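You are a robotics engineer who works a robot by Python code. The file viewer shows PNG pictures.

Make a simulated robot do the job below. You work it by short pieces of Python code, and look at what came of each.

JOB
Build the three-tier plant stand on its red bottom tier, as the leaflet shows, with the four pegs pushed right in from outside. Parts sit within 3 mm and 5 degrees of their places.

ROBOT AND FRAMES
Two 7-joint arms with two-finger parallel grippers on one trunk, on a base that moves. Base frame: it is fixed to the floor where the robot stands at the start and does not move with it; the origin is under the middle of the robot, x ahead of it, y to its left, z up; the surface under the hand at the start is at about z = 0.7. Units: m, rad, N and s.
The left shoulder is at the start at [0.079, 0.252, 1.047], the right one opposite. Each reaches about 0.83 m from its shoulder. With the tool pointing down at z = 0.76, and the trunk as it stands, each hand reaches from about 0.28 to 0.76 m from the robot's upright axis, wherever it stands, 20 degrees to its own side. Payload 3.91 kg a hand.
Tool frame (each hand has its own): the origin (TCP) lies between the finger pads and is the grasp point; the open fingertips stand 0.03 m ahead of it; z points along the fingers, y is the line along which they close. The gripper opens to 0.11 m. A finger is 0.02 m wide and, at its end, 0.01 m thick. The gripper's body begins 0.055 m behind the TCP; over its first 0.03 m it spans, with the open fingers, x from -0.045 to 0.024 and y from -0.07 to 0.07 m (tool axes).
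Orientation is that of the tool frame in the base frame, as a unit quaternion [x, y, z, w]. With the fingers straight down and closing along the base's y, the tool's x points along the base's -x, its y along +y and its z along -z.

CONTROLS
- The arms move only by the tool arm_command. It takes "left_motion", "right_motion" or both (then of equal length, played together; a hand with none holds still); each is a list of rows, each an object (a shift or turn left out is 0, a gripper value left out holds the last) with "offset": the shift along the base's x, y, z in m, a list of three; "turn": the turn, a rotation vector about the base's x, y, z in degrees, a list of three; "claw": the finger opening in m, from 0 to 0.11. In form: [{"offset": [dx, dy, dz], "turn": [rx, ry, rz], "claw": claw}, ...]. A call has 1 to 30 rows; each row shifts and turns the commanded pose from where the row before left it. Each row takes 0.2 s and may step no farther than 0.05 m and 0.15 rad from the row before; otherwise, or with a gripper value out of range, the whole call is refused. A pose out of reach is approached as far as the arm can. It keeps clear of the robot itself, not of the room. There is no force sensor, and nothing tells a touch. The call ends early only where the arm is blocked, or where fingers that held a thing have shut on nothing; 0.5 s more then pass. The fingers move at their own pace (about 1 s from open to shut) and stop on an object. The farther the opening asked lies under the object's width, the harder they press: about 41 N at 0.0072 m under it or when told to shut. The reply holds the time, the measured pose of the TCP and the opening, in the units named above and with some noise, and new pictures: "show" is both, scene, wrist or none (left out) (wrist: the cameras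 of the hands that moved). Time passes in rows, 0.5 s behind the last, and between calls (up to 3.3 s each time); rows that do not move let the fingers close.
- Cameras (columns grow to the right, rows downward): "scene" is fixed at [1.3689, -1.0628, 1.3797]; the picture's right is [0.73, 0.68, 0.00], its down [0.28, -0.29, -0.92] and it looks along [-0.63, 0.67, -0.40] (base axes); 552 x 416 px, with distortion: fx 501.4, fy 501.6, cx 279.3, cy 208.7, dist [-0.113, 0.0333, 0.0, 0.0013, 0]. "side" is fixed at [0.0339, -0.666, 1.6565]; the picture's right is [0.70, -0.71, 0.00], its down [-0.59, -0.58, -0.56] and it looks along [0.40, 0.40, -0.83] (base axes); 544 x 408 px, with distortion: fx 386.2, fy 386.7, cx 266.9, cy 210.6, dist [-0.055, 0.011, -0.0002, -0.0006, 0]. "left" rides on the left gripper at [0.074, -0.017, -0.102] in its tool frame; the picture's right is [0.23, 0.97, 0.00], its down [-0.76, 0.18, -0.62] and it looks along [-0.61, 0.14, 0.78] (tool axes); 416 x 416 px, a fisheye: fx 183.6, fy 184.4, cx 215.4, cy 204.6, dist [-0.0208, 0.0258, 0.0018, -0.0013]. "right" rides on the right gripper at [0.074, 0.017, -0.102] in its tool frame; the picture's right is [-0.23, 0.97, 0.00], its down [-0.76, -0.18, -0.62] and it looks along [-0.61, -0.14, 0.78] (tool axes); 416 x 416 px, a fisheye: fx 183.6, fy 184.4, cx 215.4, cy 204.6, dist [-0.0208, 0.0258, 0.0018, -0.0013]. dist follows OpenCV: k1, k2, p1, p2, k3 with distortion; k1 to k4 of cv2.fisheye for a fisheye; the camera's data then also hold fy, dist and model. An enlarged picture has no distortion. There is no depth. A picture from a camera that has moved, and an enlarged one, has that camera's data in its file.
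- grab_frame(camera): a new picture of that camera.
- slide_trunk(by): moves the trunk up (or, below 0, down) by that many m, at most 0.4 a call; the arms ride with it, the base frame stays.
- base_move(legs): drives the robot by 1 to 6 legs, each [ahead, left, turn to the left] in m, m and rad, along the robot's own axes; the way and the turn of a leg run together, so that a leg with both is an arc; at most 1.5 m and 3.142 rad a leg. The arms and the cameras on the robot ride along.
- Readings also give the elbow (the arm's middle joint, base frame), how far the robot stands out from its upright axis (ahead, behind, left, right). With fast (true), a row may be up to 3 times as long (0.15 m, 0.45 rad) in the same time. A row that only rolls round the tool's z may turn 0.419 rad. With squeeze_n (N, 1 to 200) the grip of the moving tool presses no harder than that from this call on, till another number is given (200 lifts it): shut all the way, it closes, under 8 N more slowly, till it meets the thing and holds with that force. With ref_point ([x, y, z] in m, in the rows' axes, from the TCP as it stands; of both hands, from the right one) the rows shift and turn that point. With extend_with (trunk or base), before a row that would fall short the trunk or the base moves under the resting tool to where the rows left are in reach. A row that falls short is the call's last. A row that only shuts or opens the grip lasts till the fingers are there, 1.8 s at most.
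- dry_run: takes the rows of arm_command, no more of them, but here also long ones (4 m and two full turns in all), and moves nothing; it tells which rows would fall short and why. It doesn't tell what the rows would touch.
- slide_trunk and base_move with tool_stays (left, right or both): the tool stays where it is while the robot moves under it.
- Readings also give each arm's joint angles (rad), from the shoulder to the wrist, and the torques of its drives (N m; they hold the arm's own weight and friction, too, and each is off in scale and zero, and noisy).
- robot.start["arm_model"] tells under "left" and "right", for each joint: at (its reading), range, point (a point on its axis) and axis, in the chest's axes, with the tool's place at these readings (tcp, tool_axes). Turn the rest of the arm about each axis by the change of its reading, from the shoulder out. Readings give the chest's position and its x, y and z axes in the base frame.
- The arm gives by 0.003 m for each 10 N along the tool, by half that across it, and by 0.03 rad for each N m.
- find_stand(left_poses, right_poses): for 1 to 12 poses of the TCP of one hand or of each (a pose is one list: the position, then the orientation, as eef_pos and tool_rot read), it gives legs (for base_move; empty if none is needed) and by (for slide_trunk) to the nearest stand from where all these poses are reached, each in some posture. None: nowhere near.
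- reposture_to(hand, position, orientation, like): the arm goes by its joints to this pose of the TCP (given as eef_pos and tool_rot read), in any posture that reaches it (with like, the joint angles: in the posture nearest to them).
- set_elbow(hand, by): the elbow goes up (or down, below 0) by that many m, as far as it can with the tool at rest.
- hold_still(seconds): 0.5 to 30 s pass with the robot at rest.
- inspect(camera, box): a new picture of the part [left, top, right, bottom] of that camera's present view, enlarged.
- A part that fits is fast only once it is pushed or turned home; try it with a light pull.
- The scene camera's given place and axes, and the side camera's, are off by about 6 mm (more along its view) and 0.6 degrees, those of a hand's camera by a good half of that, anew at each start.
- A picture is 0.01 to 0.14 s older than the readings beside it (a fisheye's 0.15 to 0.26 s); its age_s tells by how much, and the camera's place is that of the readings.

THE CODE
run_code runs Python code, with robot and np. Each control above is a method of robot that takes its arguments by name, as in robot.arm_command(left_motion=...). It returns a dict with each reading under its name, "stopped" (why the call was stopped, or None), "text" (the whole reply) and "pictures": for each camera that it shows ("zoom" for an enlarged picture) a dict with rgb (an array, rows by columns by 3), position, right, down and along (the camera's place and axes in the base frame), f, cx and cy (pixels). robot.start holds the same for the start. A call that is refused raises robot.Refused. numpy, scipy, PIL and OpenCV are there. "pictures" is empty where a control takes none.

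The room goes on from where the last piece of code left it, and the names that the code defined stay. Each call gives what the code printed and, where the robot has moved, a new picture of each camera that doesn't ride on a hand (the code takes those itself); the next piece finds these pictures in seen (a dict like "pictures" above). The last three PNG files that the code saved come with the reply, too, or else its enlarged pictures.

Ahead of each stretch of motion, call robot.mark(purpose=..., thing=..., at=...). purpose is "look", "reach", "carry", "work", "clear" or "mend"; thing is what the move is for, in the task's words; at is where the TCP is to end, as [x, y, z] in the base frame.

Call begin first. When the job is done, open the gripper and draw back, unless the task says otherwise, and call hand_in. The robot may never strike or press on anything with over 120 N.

Request:
begin()

```text
The code runs in /workdir/runs/start0.
time_s: 0.0
left_eef_pos: [0.4116, 0.1349, 1.0598]
left_tool_rot: [0.0, 1.0, 0.0, 0.0]
left_finger_gap: 0.1097
left_joint angles: [2.316, 0.562, -1.108, 1.965, -1.199, 2.011, -1.62]
left_joint torques: [16.15, -0.65, 6.26, -2.53, -0.07, -0.14, 0.32]
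left_elbow: [0.3705, 0.405, 1.1079]
right_eef_pos: [0.3978, -0.2395, 1.0383]
right_tool_rot: [0.0, 1.0, 0.0, 0.0]
right_finger_gap: 0.1101
right_joint angles: [2.265, 0.904, -1.087, 2.117, 1.958, -2.011, 1.319]
right_joint torques: [18.36, -0.81, 8.87, -1.35, 0.1, -0.03, 0.08]
right_elbow: [0.3039, -0.4974, 1.0873]
trunk travel left (down, up): [-0.309, 0.206]
robot x, y, heading: [0.0027, 0.0013, 0.003]
stands out: [0.464, 0.314, 0.48, 0.571]
chest position: [0.0615, -0.0005, 1.058]
chest axes: [[0.8372, 0.0, -0.5468], [0.0, 1.0, 0.0], [0.5468, 0.0, 0.8372]]
at 0 s; pictures: scene, side
```

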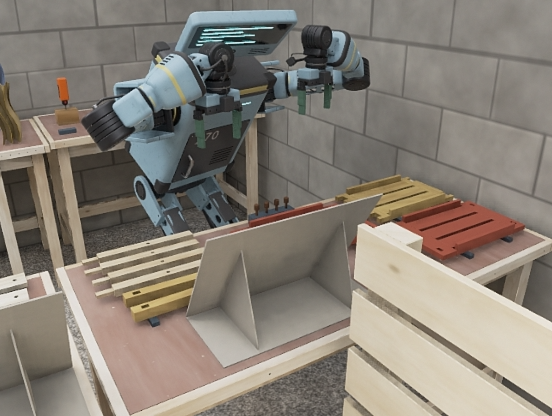

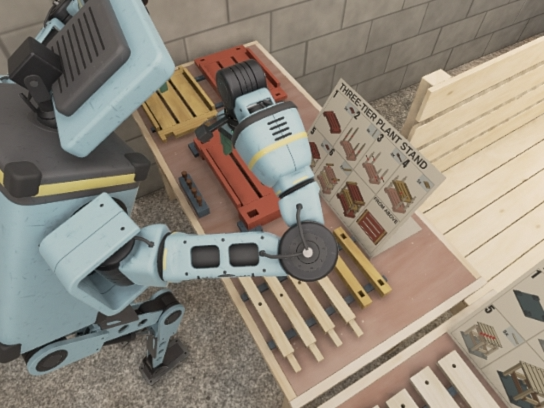

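```python
from PIL import Image
import cv2
def save(p,name,scale=1):
    im=Image.fromarray(p['rgb'])
    if scale!=1: im=im.resize((int(im.width*scale),int(im.height*scale)),Image.LANCZOS)
    im.save(name)
print(robot.start.keys())
r=robot.inspect(camera='side',box=[295,70,455,260])
print(r['text'])
z=r['pictures']['zoom']; print({k:v for k,v in z.items() if k!='rgb'}, z['rgb'].shape)
save(z,'a.png')
L=robot.grab_frame(camera='left'); R=robot.grab_frame(camera='right')
print(L['text'])
print({k:v for k,v in L['pictures']['left'].items() if k!='rgb'})
save(L['pictures']['left'],'b.png',2);save(R['pictures']['right'],'c.png',2)
print(robot.start['arm_model'])
```

```text
dict_keys(['stopped', 'text', 'time_s', 'left_eef_pos', 'left_tool_rot', 'left_finger_gap', 'left_joint angles', 'left_joint torques', 'left_elbow', 'right_eef_pos', 'right_tool_rot', 'right_finger_gap', 'right_joint angles', 'right_joint torques', 'right_elbow', 'trunk travel left (down, up)', 'robot x, y, heading', 'stands out', 'chest position', 'chest axes', 'pictures', 'arm_model'])
2.12 times; it has an f, cx and cy of its own
{'position': array([ 0.0339, -0.666 ,  1.6565]), 'right': array([ 0.7041, -0.7101,  0.    ]), 'down': array([-0.5874, -0.5825, -0.5618]), 'along': array([ 0.3989,  0.3956, -0.8273]), 'f': 818.1, 'cx': 38.6, 'cy': 303.4, 'age_s': 0.042} (410, 544, 3)
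taken
{'position': array([0.3374, 0.1188, 1.1593]), 'right': array([-0.2274,  0.9738,  0.    ]), 'down': array([0.7613, 0.1778, 0.6235]), 'along': array([ 0.6072,  0.1418, -0.7819]), 'f': 183.6, 'cx': 215.4, 'cy': 204.6, 'fy': 184.4, 'dist': array([-0.0208,  0.0258,  0.0018, -0.0013]), 'model': 'fisheye', 'age_s': 0.229}
{'left': {'at': [2.31675, 0.56217, -1.10863, 1.96472, -1.19834, 2.00992, -1.62036], 'range': [[-1.15192, 2.96706], [-0.40143, 2.56563], [-2.56563, 2.56563], [0.03491, 2.51327], [-2.86234, 2.86234], [-2.00713, 2.00713], [-3.00197, 3.00197]], 'point': [[0.02, 0.182, 0.0], [0.02, 0.252, 0.0], [0.082, 0.3052, 0.0573], [0.2283, 0.4067, 0.2106], [0.2269, 0.3239, 0.2715], [0.1863, 0.135, 0.3511], [0.2164, 0.135, 0.305]], 'axis': [[0.0, -1.0, 0.0], [-0.6786, 0.0, 0.7345], [-0.6214, -0.533, -0.5742], [0.782, -0.3772, -0.4962], [0.1943, 0.9039, -0.381], [0.8362, 0.0505, 0.5462], [-0.5469, 0.0, 0.8372]], 'slides': [False, False, False, False, False, False, False], 'tcp': [0.2902, 0.135, 0.192], 'tool_axes': [[-0.8372, -0.0009, -0.5469], [-0.0007, 1.0, -0.0005], [0.5469, 0.0, -0.8372]]}, 'right': {'at': [2.26509, 0.90338, -1.08821, 2.11743, 1.95913, -2.0101, 1.32017], 'range': [[-1.15192, 2.96706], [-0.40143, 2.56563], [-2.56563, 2.56563], [0.03491, 2.51327], [-2.86234, 2.86234], [-2.00713, 2.00713], [-3.00197, 3.00197]], 'point': [[0.02, -0.182, 0.0], [0.02, -0.252, 0.0], [0.0675, -0.3304, 0.0395], [0.1855, -0.4969, 0.1559], [0.197, -0.4223, 0.2256], [0.1878, -0.2392, 0.3257], [0.2178, -0.2392, 0.2796]], 'axis': [[0.0, -1.0, 0.0], [0.6398, 0.0, -0.7685], [0.4757, -0.7854, 0.3961], [-0.8469, -0.2873, 0.4475], [-0.0442, 0.8766, 0.4791], [0.8112, -0.2485, 0.5294], [0.5466, 0.0001, -0.8374]], 'slides': [False, False, False, False, False, False, False], 'tcp': [0.2916,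 -0.2392, 0.1666], 'tool_axes': [[-0.8374, 0.0005, -0.5466], [0.0004, 1.0, 0.0004], [0.5466, 0.0001, -0.8374]]}}
at 0 s; pictures: a.png, b.png, c.png
```

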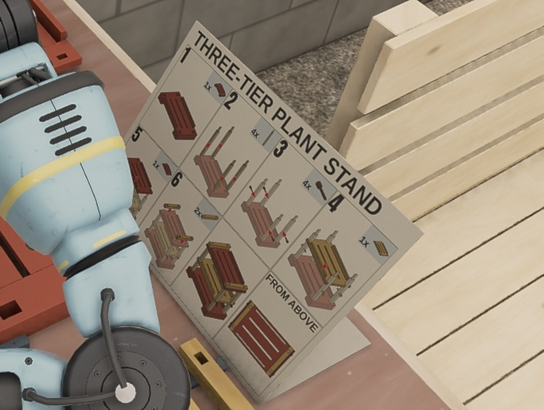

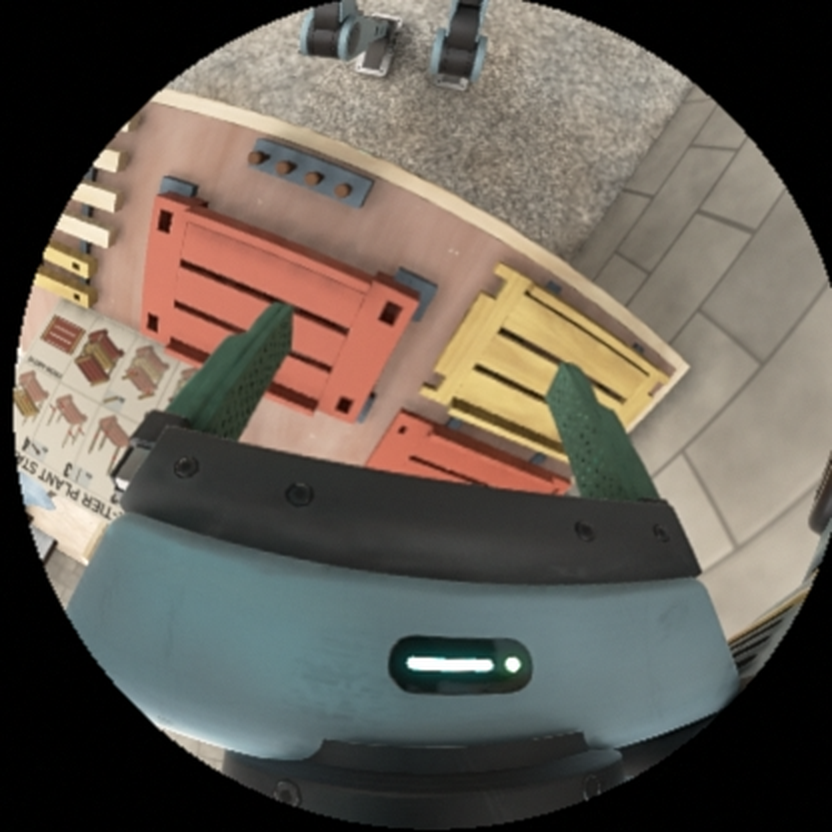

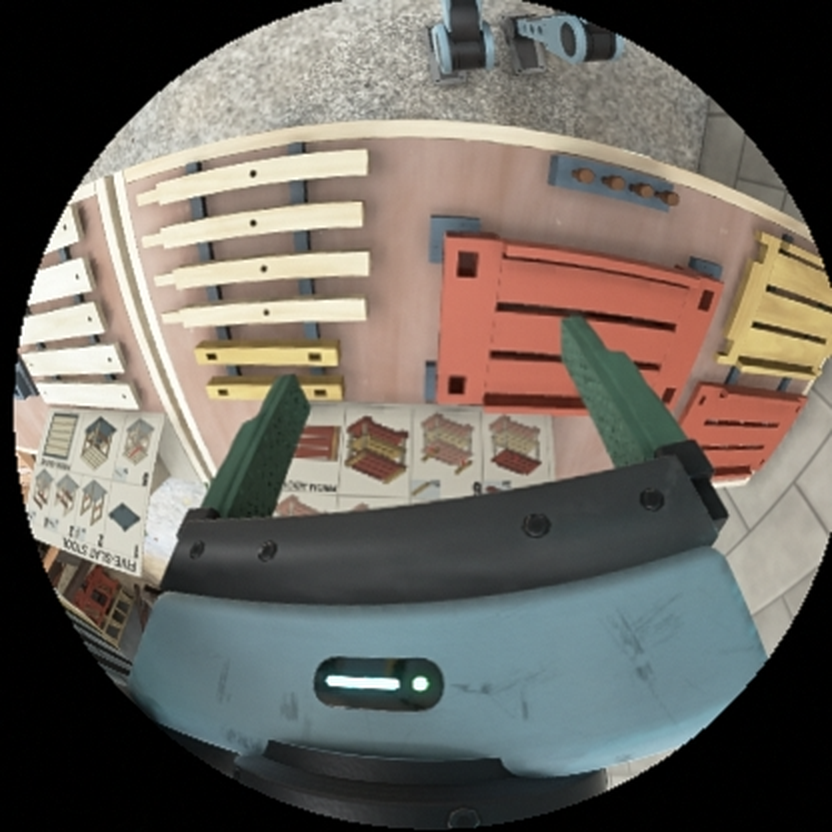

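```python
def zoom(cam,box,name=None,scale=1):
    r=robot.inspect(camera=cam,box=box); z=r['pictures']['zoom']
    if name: save(z,name,scale)
    return z
z1=zoom('side',[315,95,395,165],'a.png',2)
z2=zoom('side',[355,140,440,220],'b.png',2)
z3=zoom('side',[310,155,395,250],'c.png',2)
```

```text
at 0 s; pictures: a.png, b.png, c.png
```

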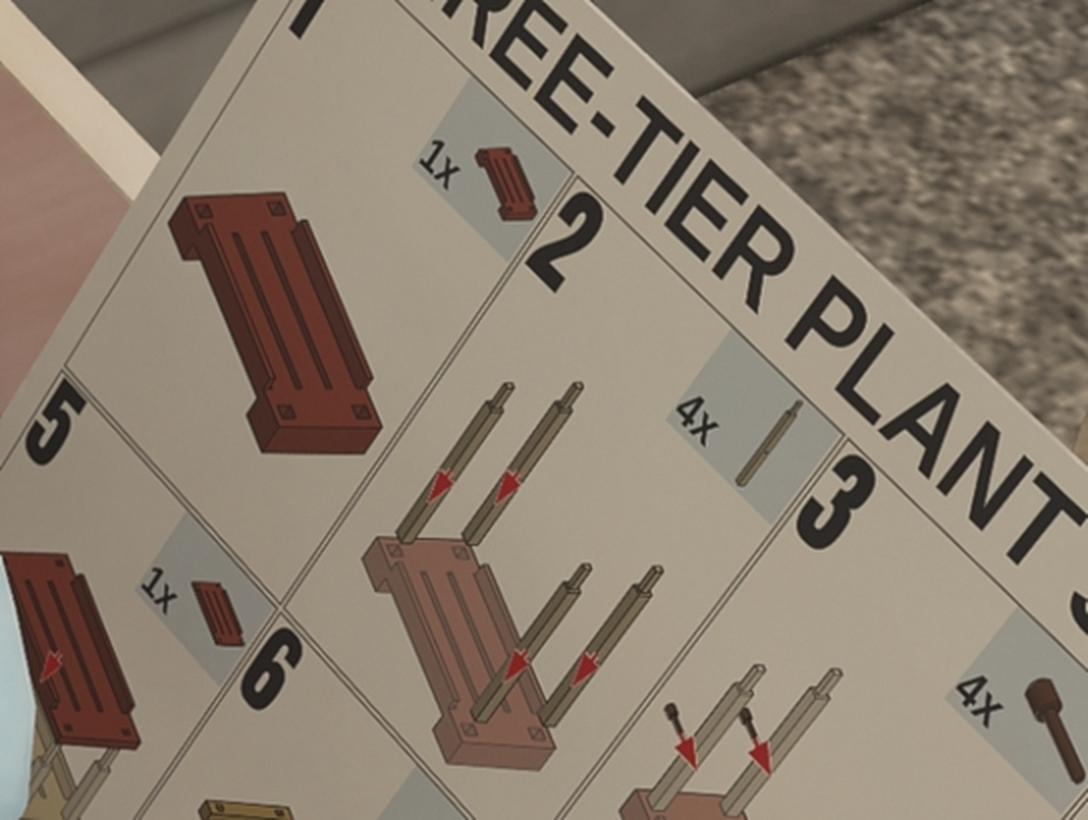

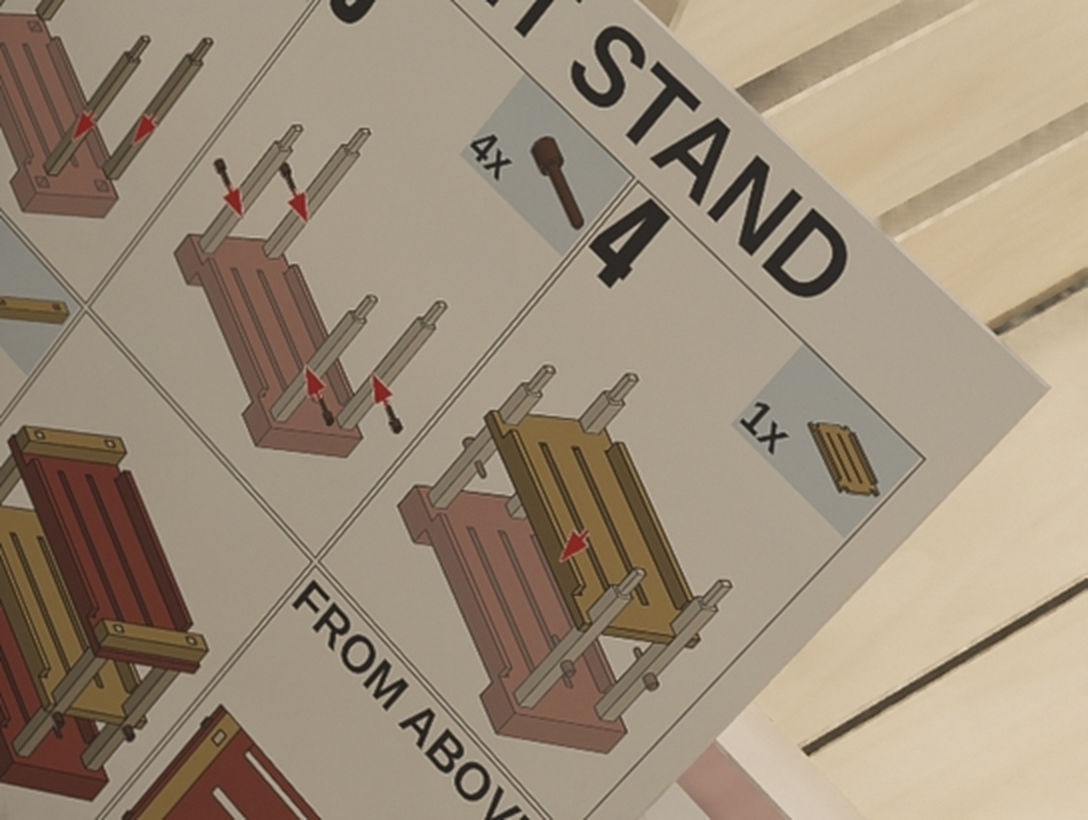

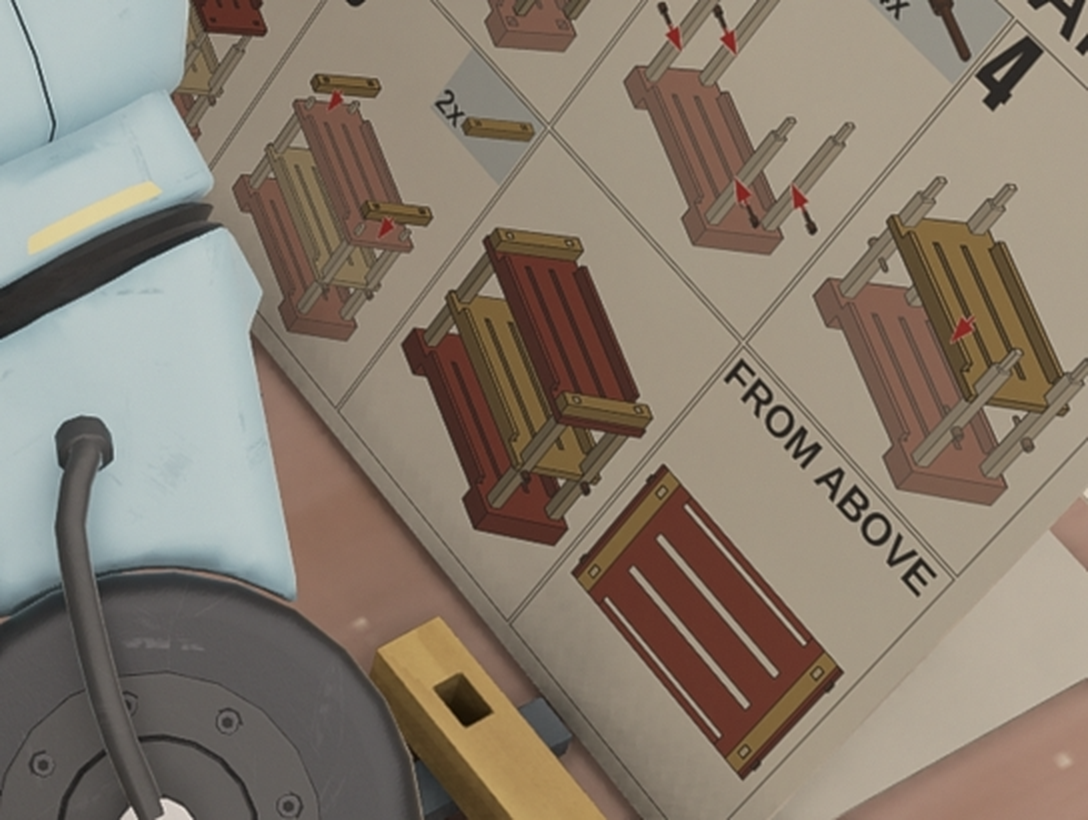

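```python
z1=zoom('right',[60,60,200,210],'a.png',2)
z2=zoom('right',[205,65,375,215],'b.png',2)
z3=zoom('left',[60,60,230,220],'c.png',2)
for z in (z1,z2,z3): print({k:v for k,v in z.items() if k!='rgb'}, z['rgb'].shape)
```

```text
{'position': array([ 0.3235, -0.2207,  1.1388]), 'right': array([0.2278, 0.9737, 0.0011]), 'down': array([ 0.7611, -0.1788,  0.6234]), 'along': array([ 0.6073, -0.1412, -0.7819]), 'f': 190.5, 'cx': 408.4, 'cy': 408.4, 'age_s': 0.164} (416, 416, 3)
{'position': array([ 0.3235, -0.2207,  1.1388]), 'right': array([0.2278, 0.9737, 0.0011]), 'down': array([ 0.7611, -0.1788,  0.6234]), 'along': array([ 0.6073, -0.1412, -0.7819]), 'f': 187.3, 'cx': 14.3, 'cy': 401.4, 'age_s': 0.164} (416, 416, 3)
{'position': array([0.3374, 0.1188, 1.1593]), 'right': array([-0.2274,  0.9738,  0.    ]), 'down': array([0.7613, 0.1778, 0.6235]), 'along': array([ 0.6072,  0.1418, -0.7819]), 'f': 184.3, 'cx': 395.2, 'cy': 395.2, 'age_s': 0.229} (416, 416, 3)
at 0 s; pictures: a.png, b.png, c.png
```

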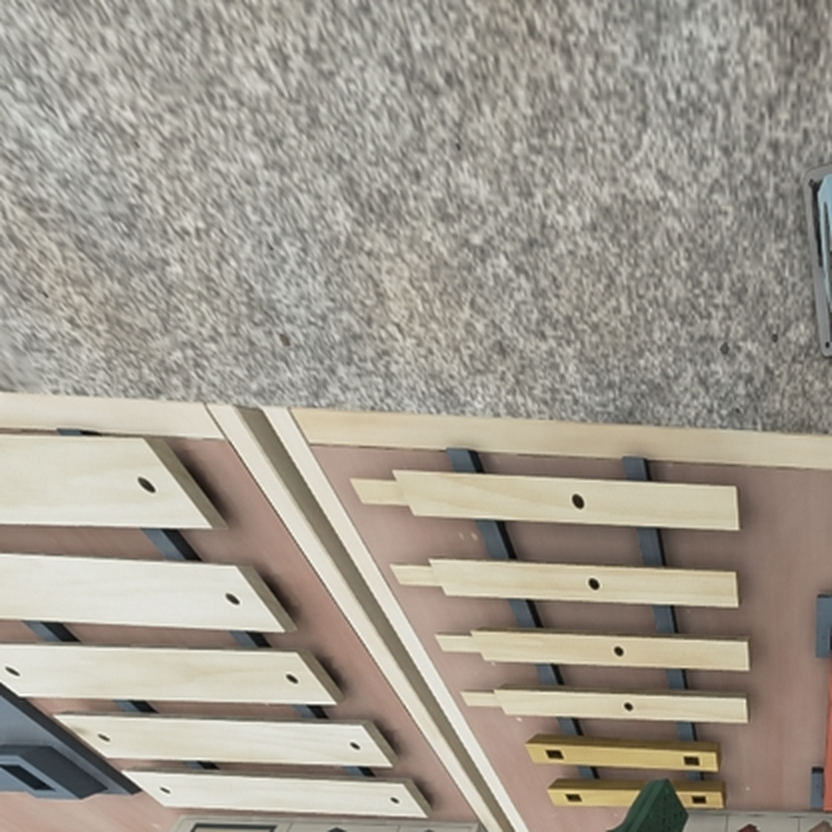

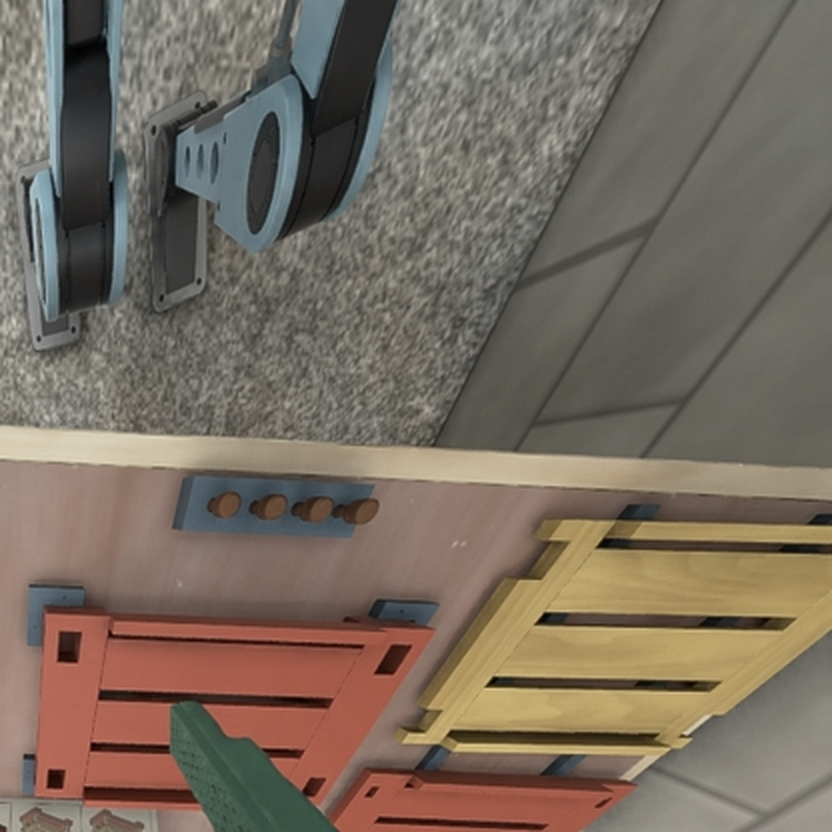

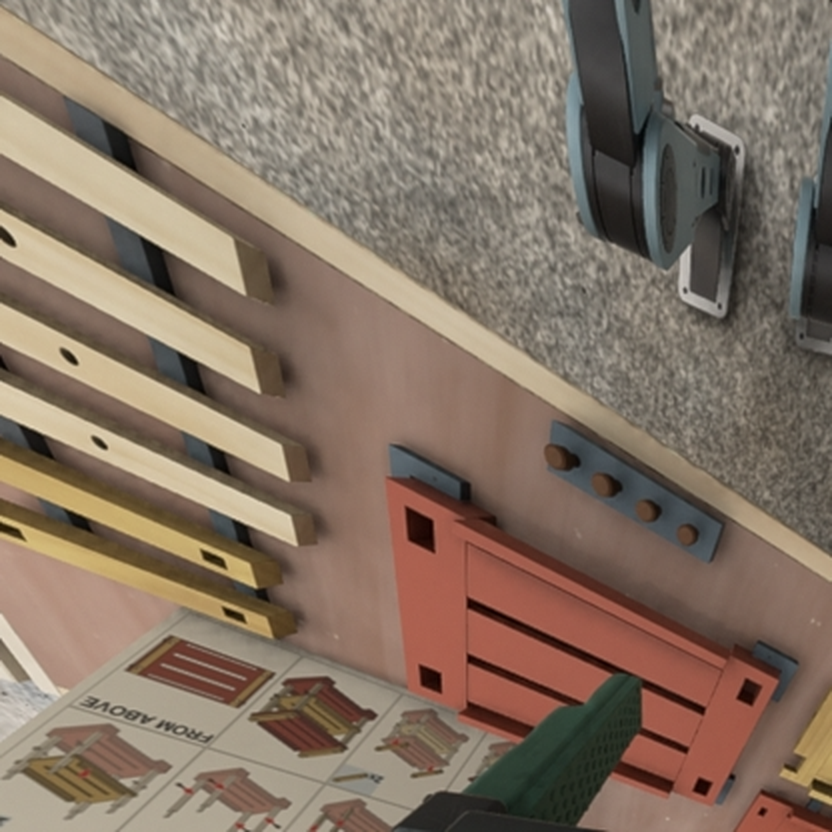

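```python
from scipy.spatial.transform import Rotation as Rot
from PIL import ImageDraw
np.set_printoptions(precision=4,suppress=True,linewidth=150)
def camR(p): return np.stack([p['right'],p['down'],p['along']],1)
def project(p,X):
    X=np.atleast_2d(np.array(X,float)); c=(X-p['position'])@camR(p)
    fy=p.get('fy',p['f']); d=p.get('dist',None)
    if p.get('model')=='fisheye':
        r=np.hypot(c[:,0],c[:,1]); th=np.arctan2(r,c[:,2]); td=th*(1+d[0]*th**2+d[1]*th**4+d[2]*th**6+d[3]*th**8)
        x=c[:,0]/np.maximum(r,1e-9)*td; y=c[:,1]/np.maximum(r,1e-9)*td
    else:
        x=c[:,0]/c[:,2]; y=c[:,1]/c[:,2]
        if d is not None:
            r2=x*x+y*y; k=1+d[0]*r2+d[1]*r2**2+d[4]*r2**3
            x,y=x*k+2*d[2]*x*y+d[3]*(r2+2*x*x), y*k+d[2]*(r2+2*y*y)+2*d[3]*x*y
    return np.stack([p['cx']+p['f']*x,p['cy']+fy*y],1)
def ray(p,u,v):
    fy=p.get('fy',p['f']); d=p.get('dist',None)
    K=np.array([[p['f'],0,p['cx']],[0,fy,p['cy']],[0,0,1.]])
    pt=np.array([[[u,v]]],float)
    if p.get('model')=='fisheye':
        x,y=cv2.fisheye.undistortPoints(pt,K,np.array(d,float))[0,0]
    elif d is not None:
        x,y=cv2.undistortPoints(pt,K,np.array(d,float))[0,0]
    else: x,y=(u-p['cx'])/p['f'],(v-p['cy'])/fy
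    w=camR(p)@np.array([x,y,1.]); return np.array(p['position'],float),w/np.linalg.norm(w)
def onplane(p,u,v,val,ax=2):
    o,d=ray(p,u,v); return o+d*(val-o[ax])/d[ax]
def tri(*rays):
    A=np.zeros((3,3));b=np.zeros(3)
    for o,d in rays:
        M=np.eye(3)-np.outer(d,d);A+=M;b+=M@o
    X=np.linalg.solve(A,b)
    return X,[round(float(np.linalg.norm(np.cross(X-o,d)))*1000,1) for o,d in rays]
def grab(cam): return robot.grab_frame(camera=cam)['pictures'][cam]
def zat(cam,X,half,name=None,scale=2):
    p=grab(cam); u,v=project(p,X)[0]; H,W=p['rgb'].shape[:2]
    hx=half; hy=half*H/W
    u=np.clip(u,hx,W-hx); v=np.clip(v,hy,H-hy)
    return zoom(cam,[int(round(u-hx)),int(round(v-hy)),int(round(u+hx)),int(round(v+hy))],name,scale)
S0={c:grab(c) for c in ['left','right','side','scene']}
for n,(u,v) in dict(s1=(233,132),s2=(228,192.5),s3=(352,150),leg1=(126.5,87),leg4=(132.5,156),peg1=(293,88),rail=(158,178)).items():
    print(n,onplane(S0['right'],u,v,0.74))
for n,(u,v) in dict(s1=(82,110),s2=(76,161),s3=(195,156),s4=(172,202),yc=(270,180),top=(201,215)).items():
    print(n,onplane(S0['left'],u,v,0.74))
A=zoom('right',[205,105,275,205],'a.png',2)
B=zoom('left',[155,130,225,215],'b.png',2)
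C=zoom('side',[170,150,280,230],'c.png',2)
for z in (A,B,C): print({k:v for k,v in z.items() if k in('f','cx','cy')}, z['rgb'].shape)
```

```text
s1 [ 0.443  -0.2082  0.74  ]
s2 [ 0.6011 -0.2509  0.74  ]
s3 [0.5328 0.1172 0.74  ]
leg1 [ 0.2734 -0.4063  0.74  ]
leg4 [ 0.4357 -0.4588  0.74  ]
peg1 [ 0.362  -0.0588  0.74  ]
rail [ 0.5139 -0.4174  0.74  ]
s1 [ 0.4383 -0.2116  0.74  ]
s2 [ 0.5953 -0.2542  0.74  ]
s3 [0.5255 0.1109 0.74  ]
s4 [0.6826 0.0681 0.74  ]
yc [0.5457 0.3207 0.74  ]
top [0.7126 0.161  0.74  ]
{'f': 659.7, 'cx': 104.0, 'cy': 414.5} (416, 416, 3)
{'f': 821.1, 'cx': 334.4, 'cy': 367.4} (416, 416, 3)
{'f': 1901.8, 'cx': 479.2, 'cy': 306.6} (410, 544, 3)
at 0 s; pictures: a.png, b.png, c.png
```

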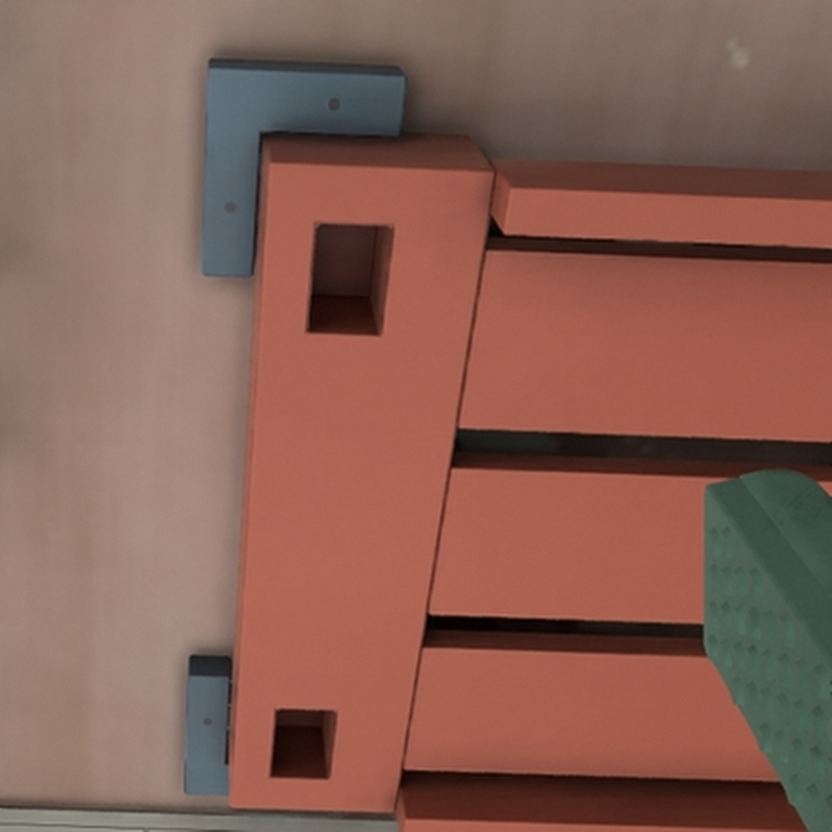

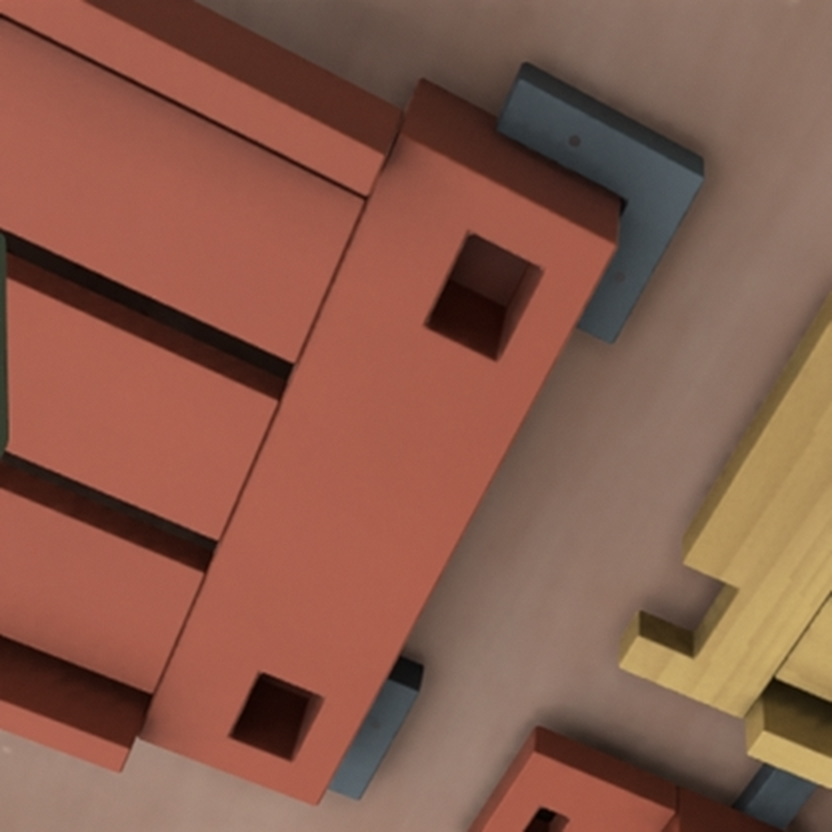

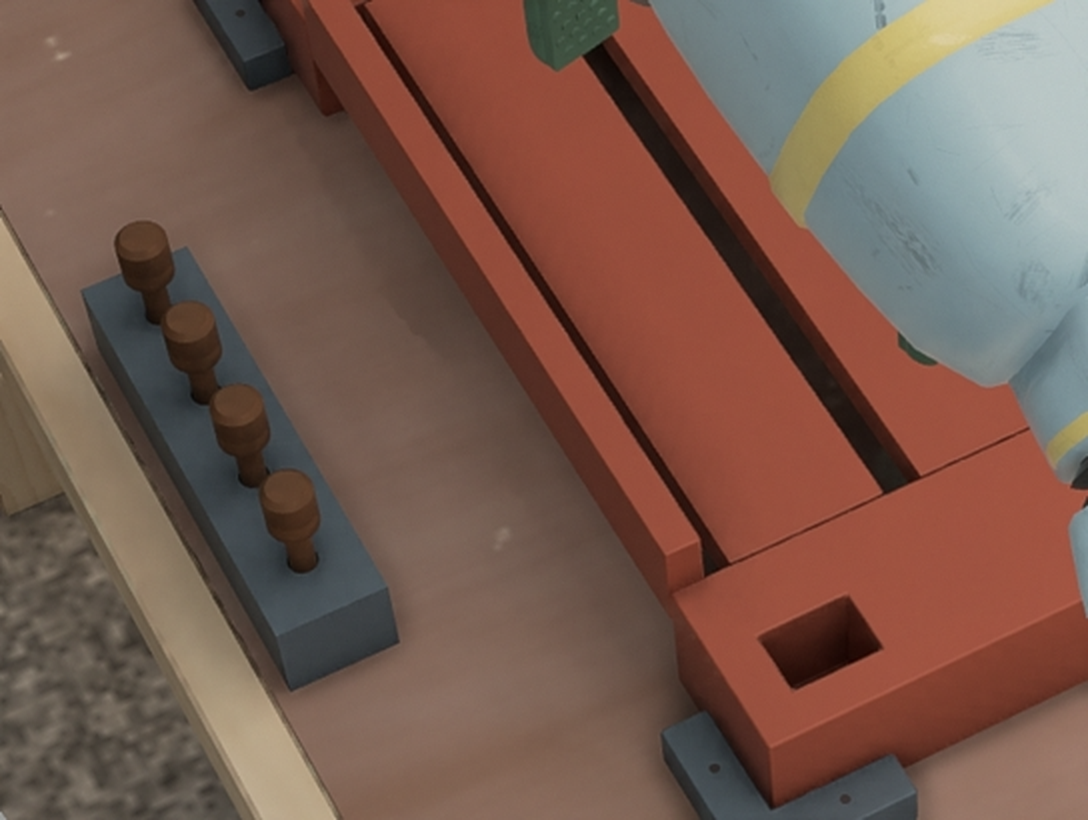

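```python
import time
def tiles(cam,box,step=56,size=70):
    out=[]
    H,W=S0[cam]['rgb'].shape[:2]; sy=int(round(size*H/W)); stepy=int(step*H/W)
    for y in range(box[1],box[3]-sy//3,stepy):
        for x in range(box[0],box[2]-size//3,step):
            try: out.append(zoom(cam,[x,y,min(x+size,W),min(y+sy,H)]))
            except Exception as e: print('refused',x,y,e)
    return out
t=time.time()
TR0=tiles('right',[50,50,416,250],step=44,size=56)
print(len(TR0),time.time()-t)
TL0=tiles('left',[20,40,370,250],step=44,size=56)
print(len(TL0),time.time()-t)
print([z['f'] for z in TR0])
```

```text
40 35.16289401054382
40 59.51714515686035
[286.2, 542.2, 675.5, 775.0, 703.8, 577.5, 282.3, 304.3, 508.8, 779.8, 959.4, 1062.9, 990.0, 846.9, 573.2, 237.3, 627.0, 916.9, 1169.0, 1277.2, 1214.8, 985.3, 698.2, 200.8, 693.6, 990.0, 1229.2, 1335.0, 1269.5, 1057.5, 768.2, 474.6, 600.9, 885.5, 1143.2, 1236.6, 1173.4, 953.6, 669.6, 208.4]
at 0 s; pictures: 095_zoom.png, 096_zoom.png, 097_zoom.png
```

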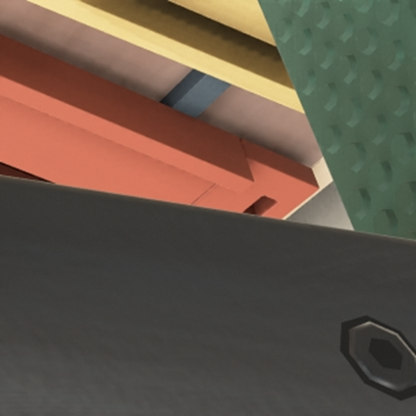

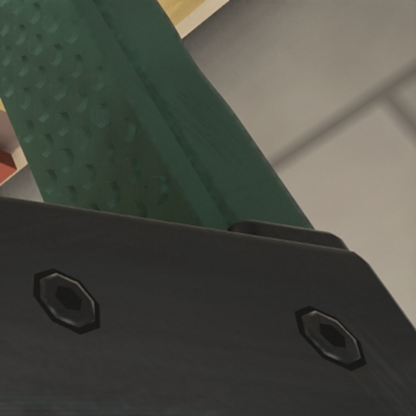

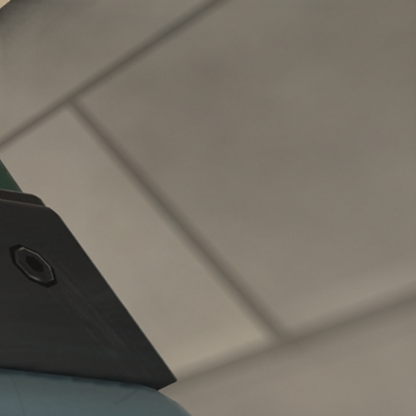

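```python
TS0=tiles('side',[120,30,490,408],step=72,size=90)
TC0=tiles('scene',[50,160,552,340],step=72,size=92)
yaw=np.radians(-15.1)
def setframe(y):
    global U,V,Zv,RT
    U=np.array([np.cos(y),np.sin(y),0]);V=np.array([-np.sin(y),np.cos(y),0]);Zv=np.array([0,0,1.]);RT=np.stack([U,V,Zv],1)
setframe(yaw)
def W(u,v=None,z=None):
    a=np.array([u,v,z],float) if v is not None else np.array(u,float)
    return a@RT.T
def T(X): return np.array(X,float)@RT
def sample(ts,P):
    # P: HxWx3 world points
    sh=P.shape[:2]; X=P.reshape(-1,3); out=np.zeros(sh+(3,),np.uint8); best=np.full(sh,-1.)
    if isinstance(ts,dict): ts=[ts]
    for p in ts:
        uv=project(p,X); H,Wd=p['rgb'].shape[:2]
        front=((X-p['position'])@p['along']>0.005)
        m=np.minimum(np.minimum(uv[:,0],Wd-1-uv[:,0]),np.minimum(uv[:,1],H-1-uv[:,1]))
        sc=np.where(front&(m>1),p['f']+m*0.05,-1).reshape(sh)
        k=sc>best
        if not k.any(): continue
        im=cv2.remap(p['rgb'],uv[:,0].reshape(sh).astype(np.float32),uv[:,1].reshape(sh).astype(np.float32),cv2.INTER_CUBIC)
        out[k]=im[k];best[k]=sc[k]
    return out
def ortho(ts,u0,u1,v0,v1,z,res=0.0005,name=None,grid=0.05):
    # picture: up = +u, left = +v
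    us=np.arange(u1,u0,-res);vs=np.arange(v1,v0,-res)
    UU,VV=np.meshgrid(us,vs,indexing='ij')
    P=UU[...,None]*U+VV[...,None]*V+np.array([0,0,z])
    im=sample(ts,P)
    if name:
        I=Image.fromarray(im);d=ImageDraw.Draw(I)
        for g in np.arange(np.ceil(u0/grid)*grid,u1,grid):
            y=(u1-g)/res; d.line([(0,y),(12,y)],fill=(0,0,255)); d.text((14,y-5),'%.3f'%g,fill=(0,0,255))
            for h in np.arange(np.ceil(v0/grid)*grid,v1,grid):
                x=(v1-h)/res; d.line([(x-3,y),(x+3,y)],fill=(0,0,255)); d.line([(x,y-3),(x,y+3)],fill=(0,0,255))
        for h in np.arange(np.ceil(v0/grid)*grid,v1,grid):
            x=(v1-h)/res; d.line([(x,0),(x,12)],fill=(0,0,255)); d.text((x-12,14),'%.3f'%h,fill=(0,0,255))
        I.save(name)
    return im
ortho(TR0,0.3,0.8,-0.55,0.35,0.74,0.0007,'a.png')
ortho(TL0,0.3,0.85,-0.3,0.75,0.74,0.0008,'b.png')
ortho(TS0,0.3,0.95,-0.55,0.8,0.74,0.001,'c.png');
```

```text
at 0 s; pictures: a.png, b.png, c.png
```

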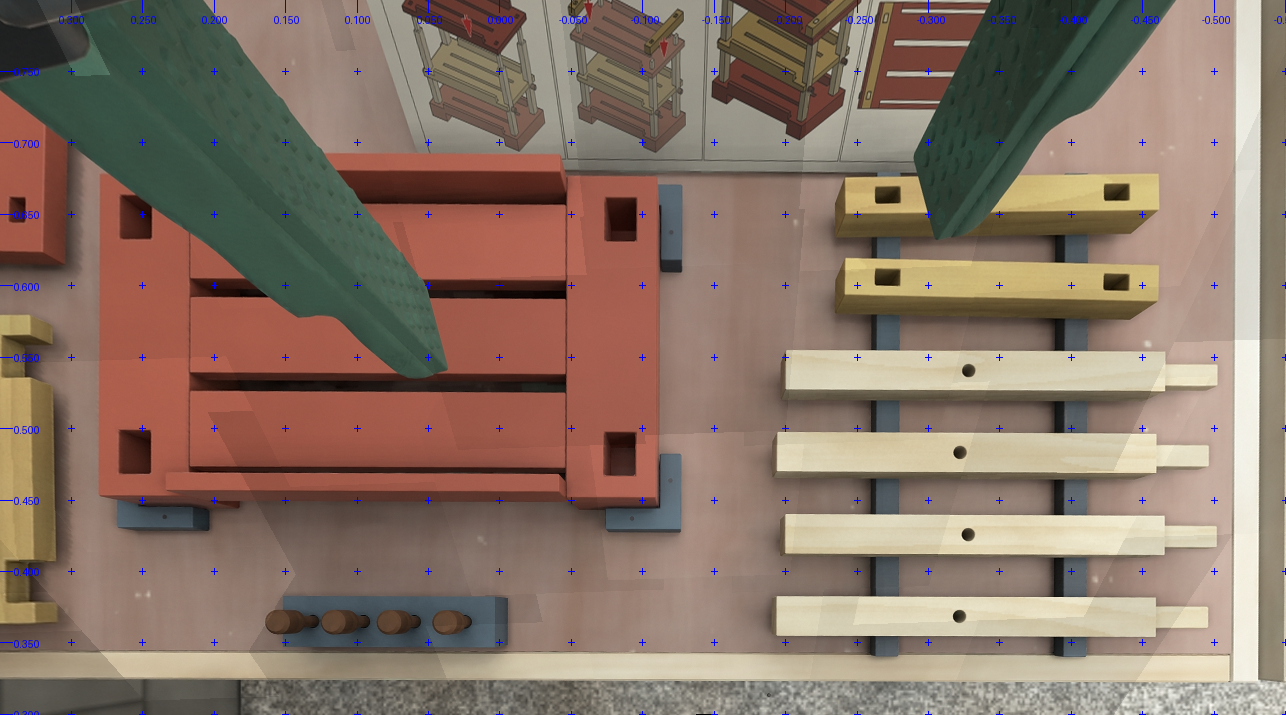

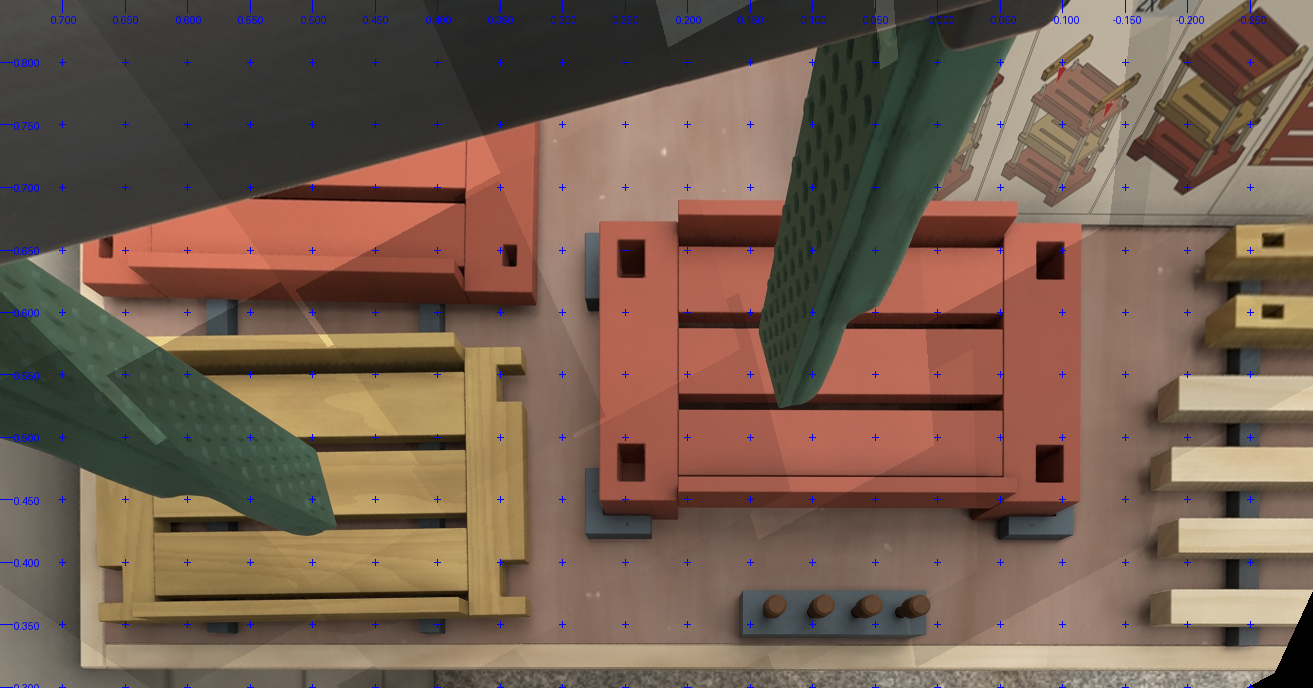

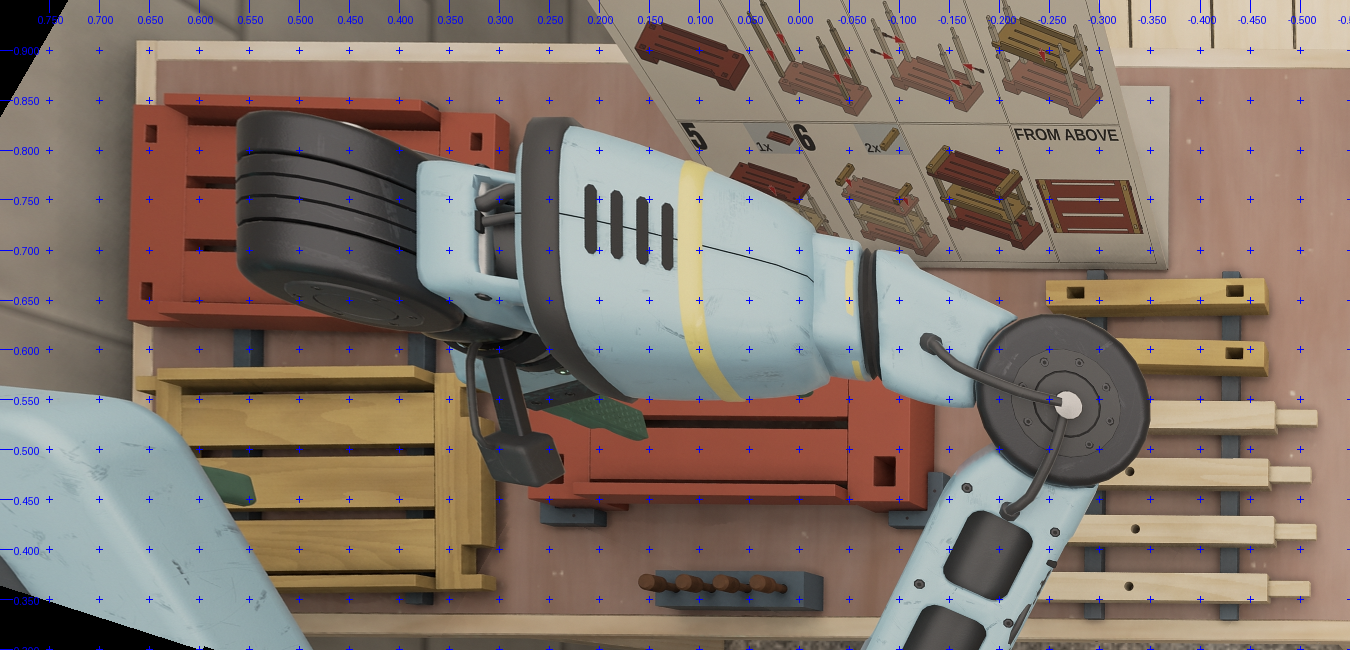

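```python
Za=zoom('scene',[140,15,380,165],'a.png',2)
Zb=zoom('scene',[330,160,530,275],'b.png',2)
Zc=zoom('scene',[70,215,215,335],'c.png',2)
```

```text
at 0 s; pictures: a.png, b.png, c.png
```

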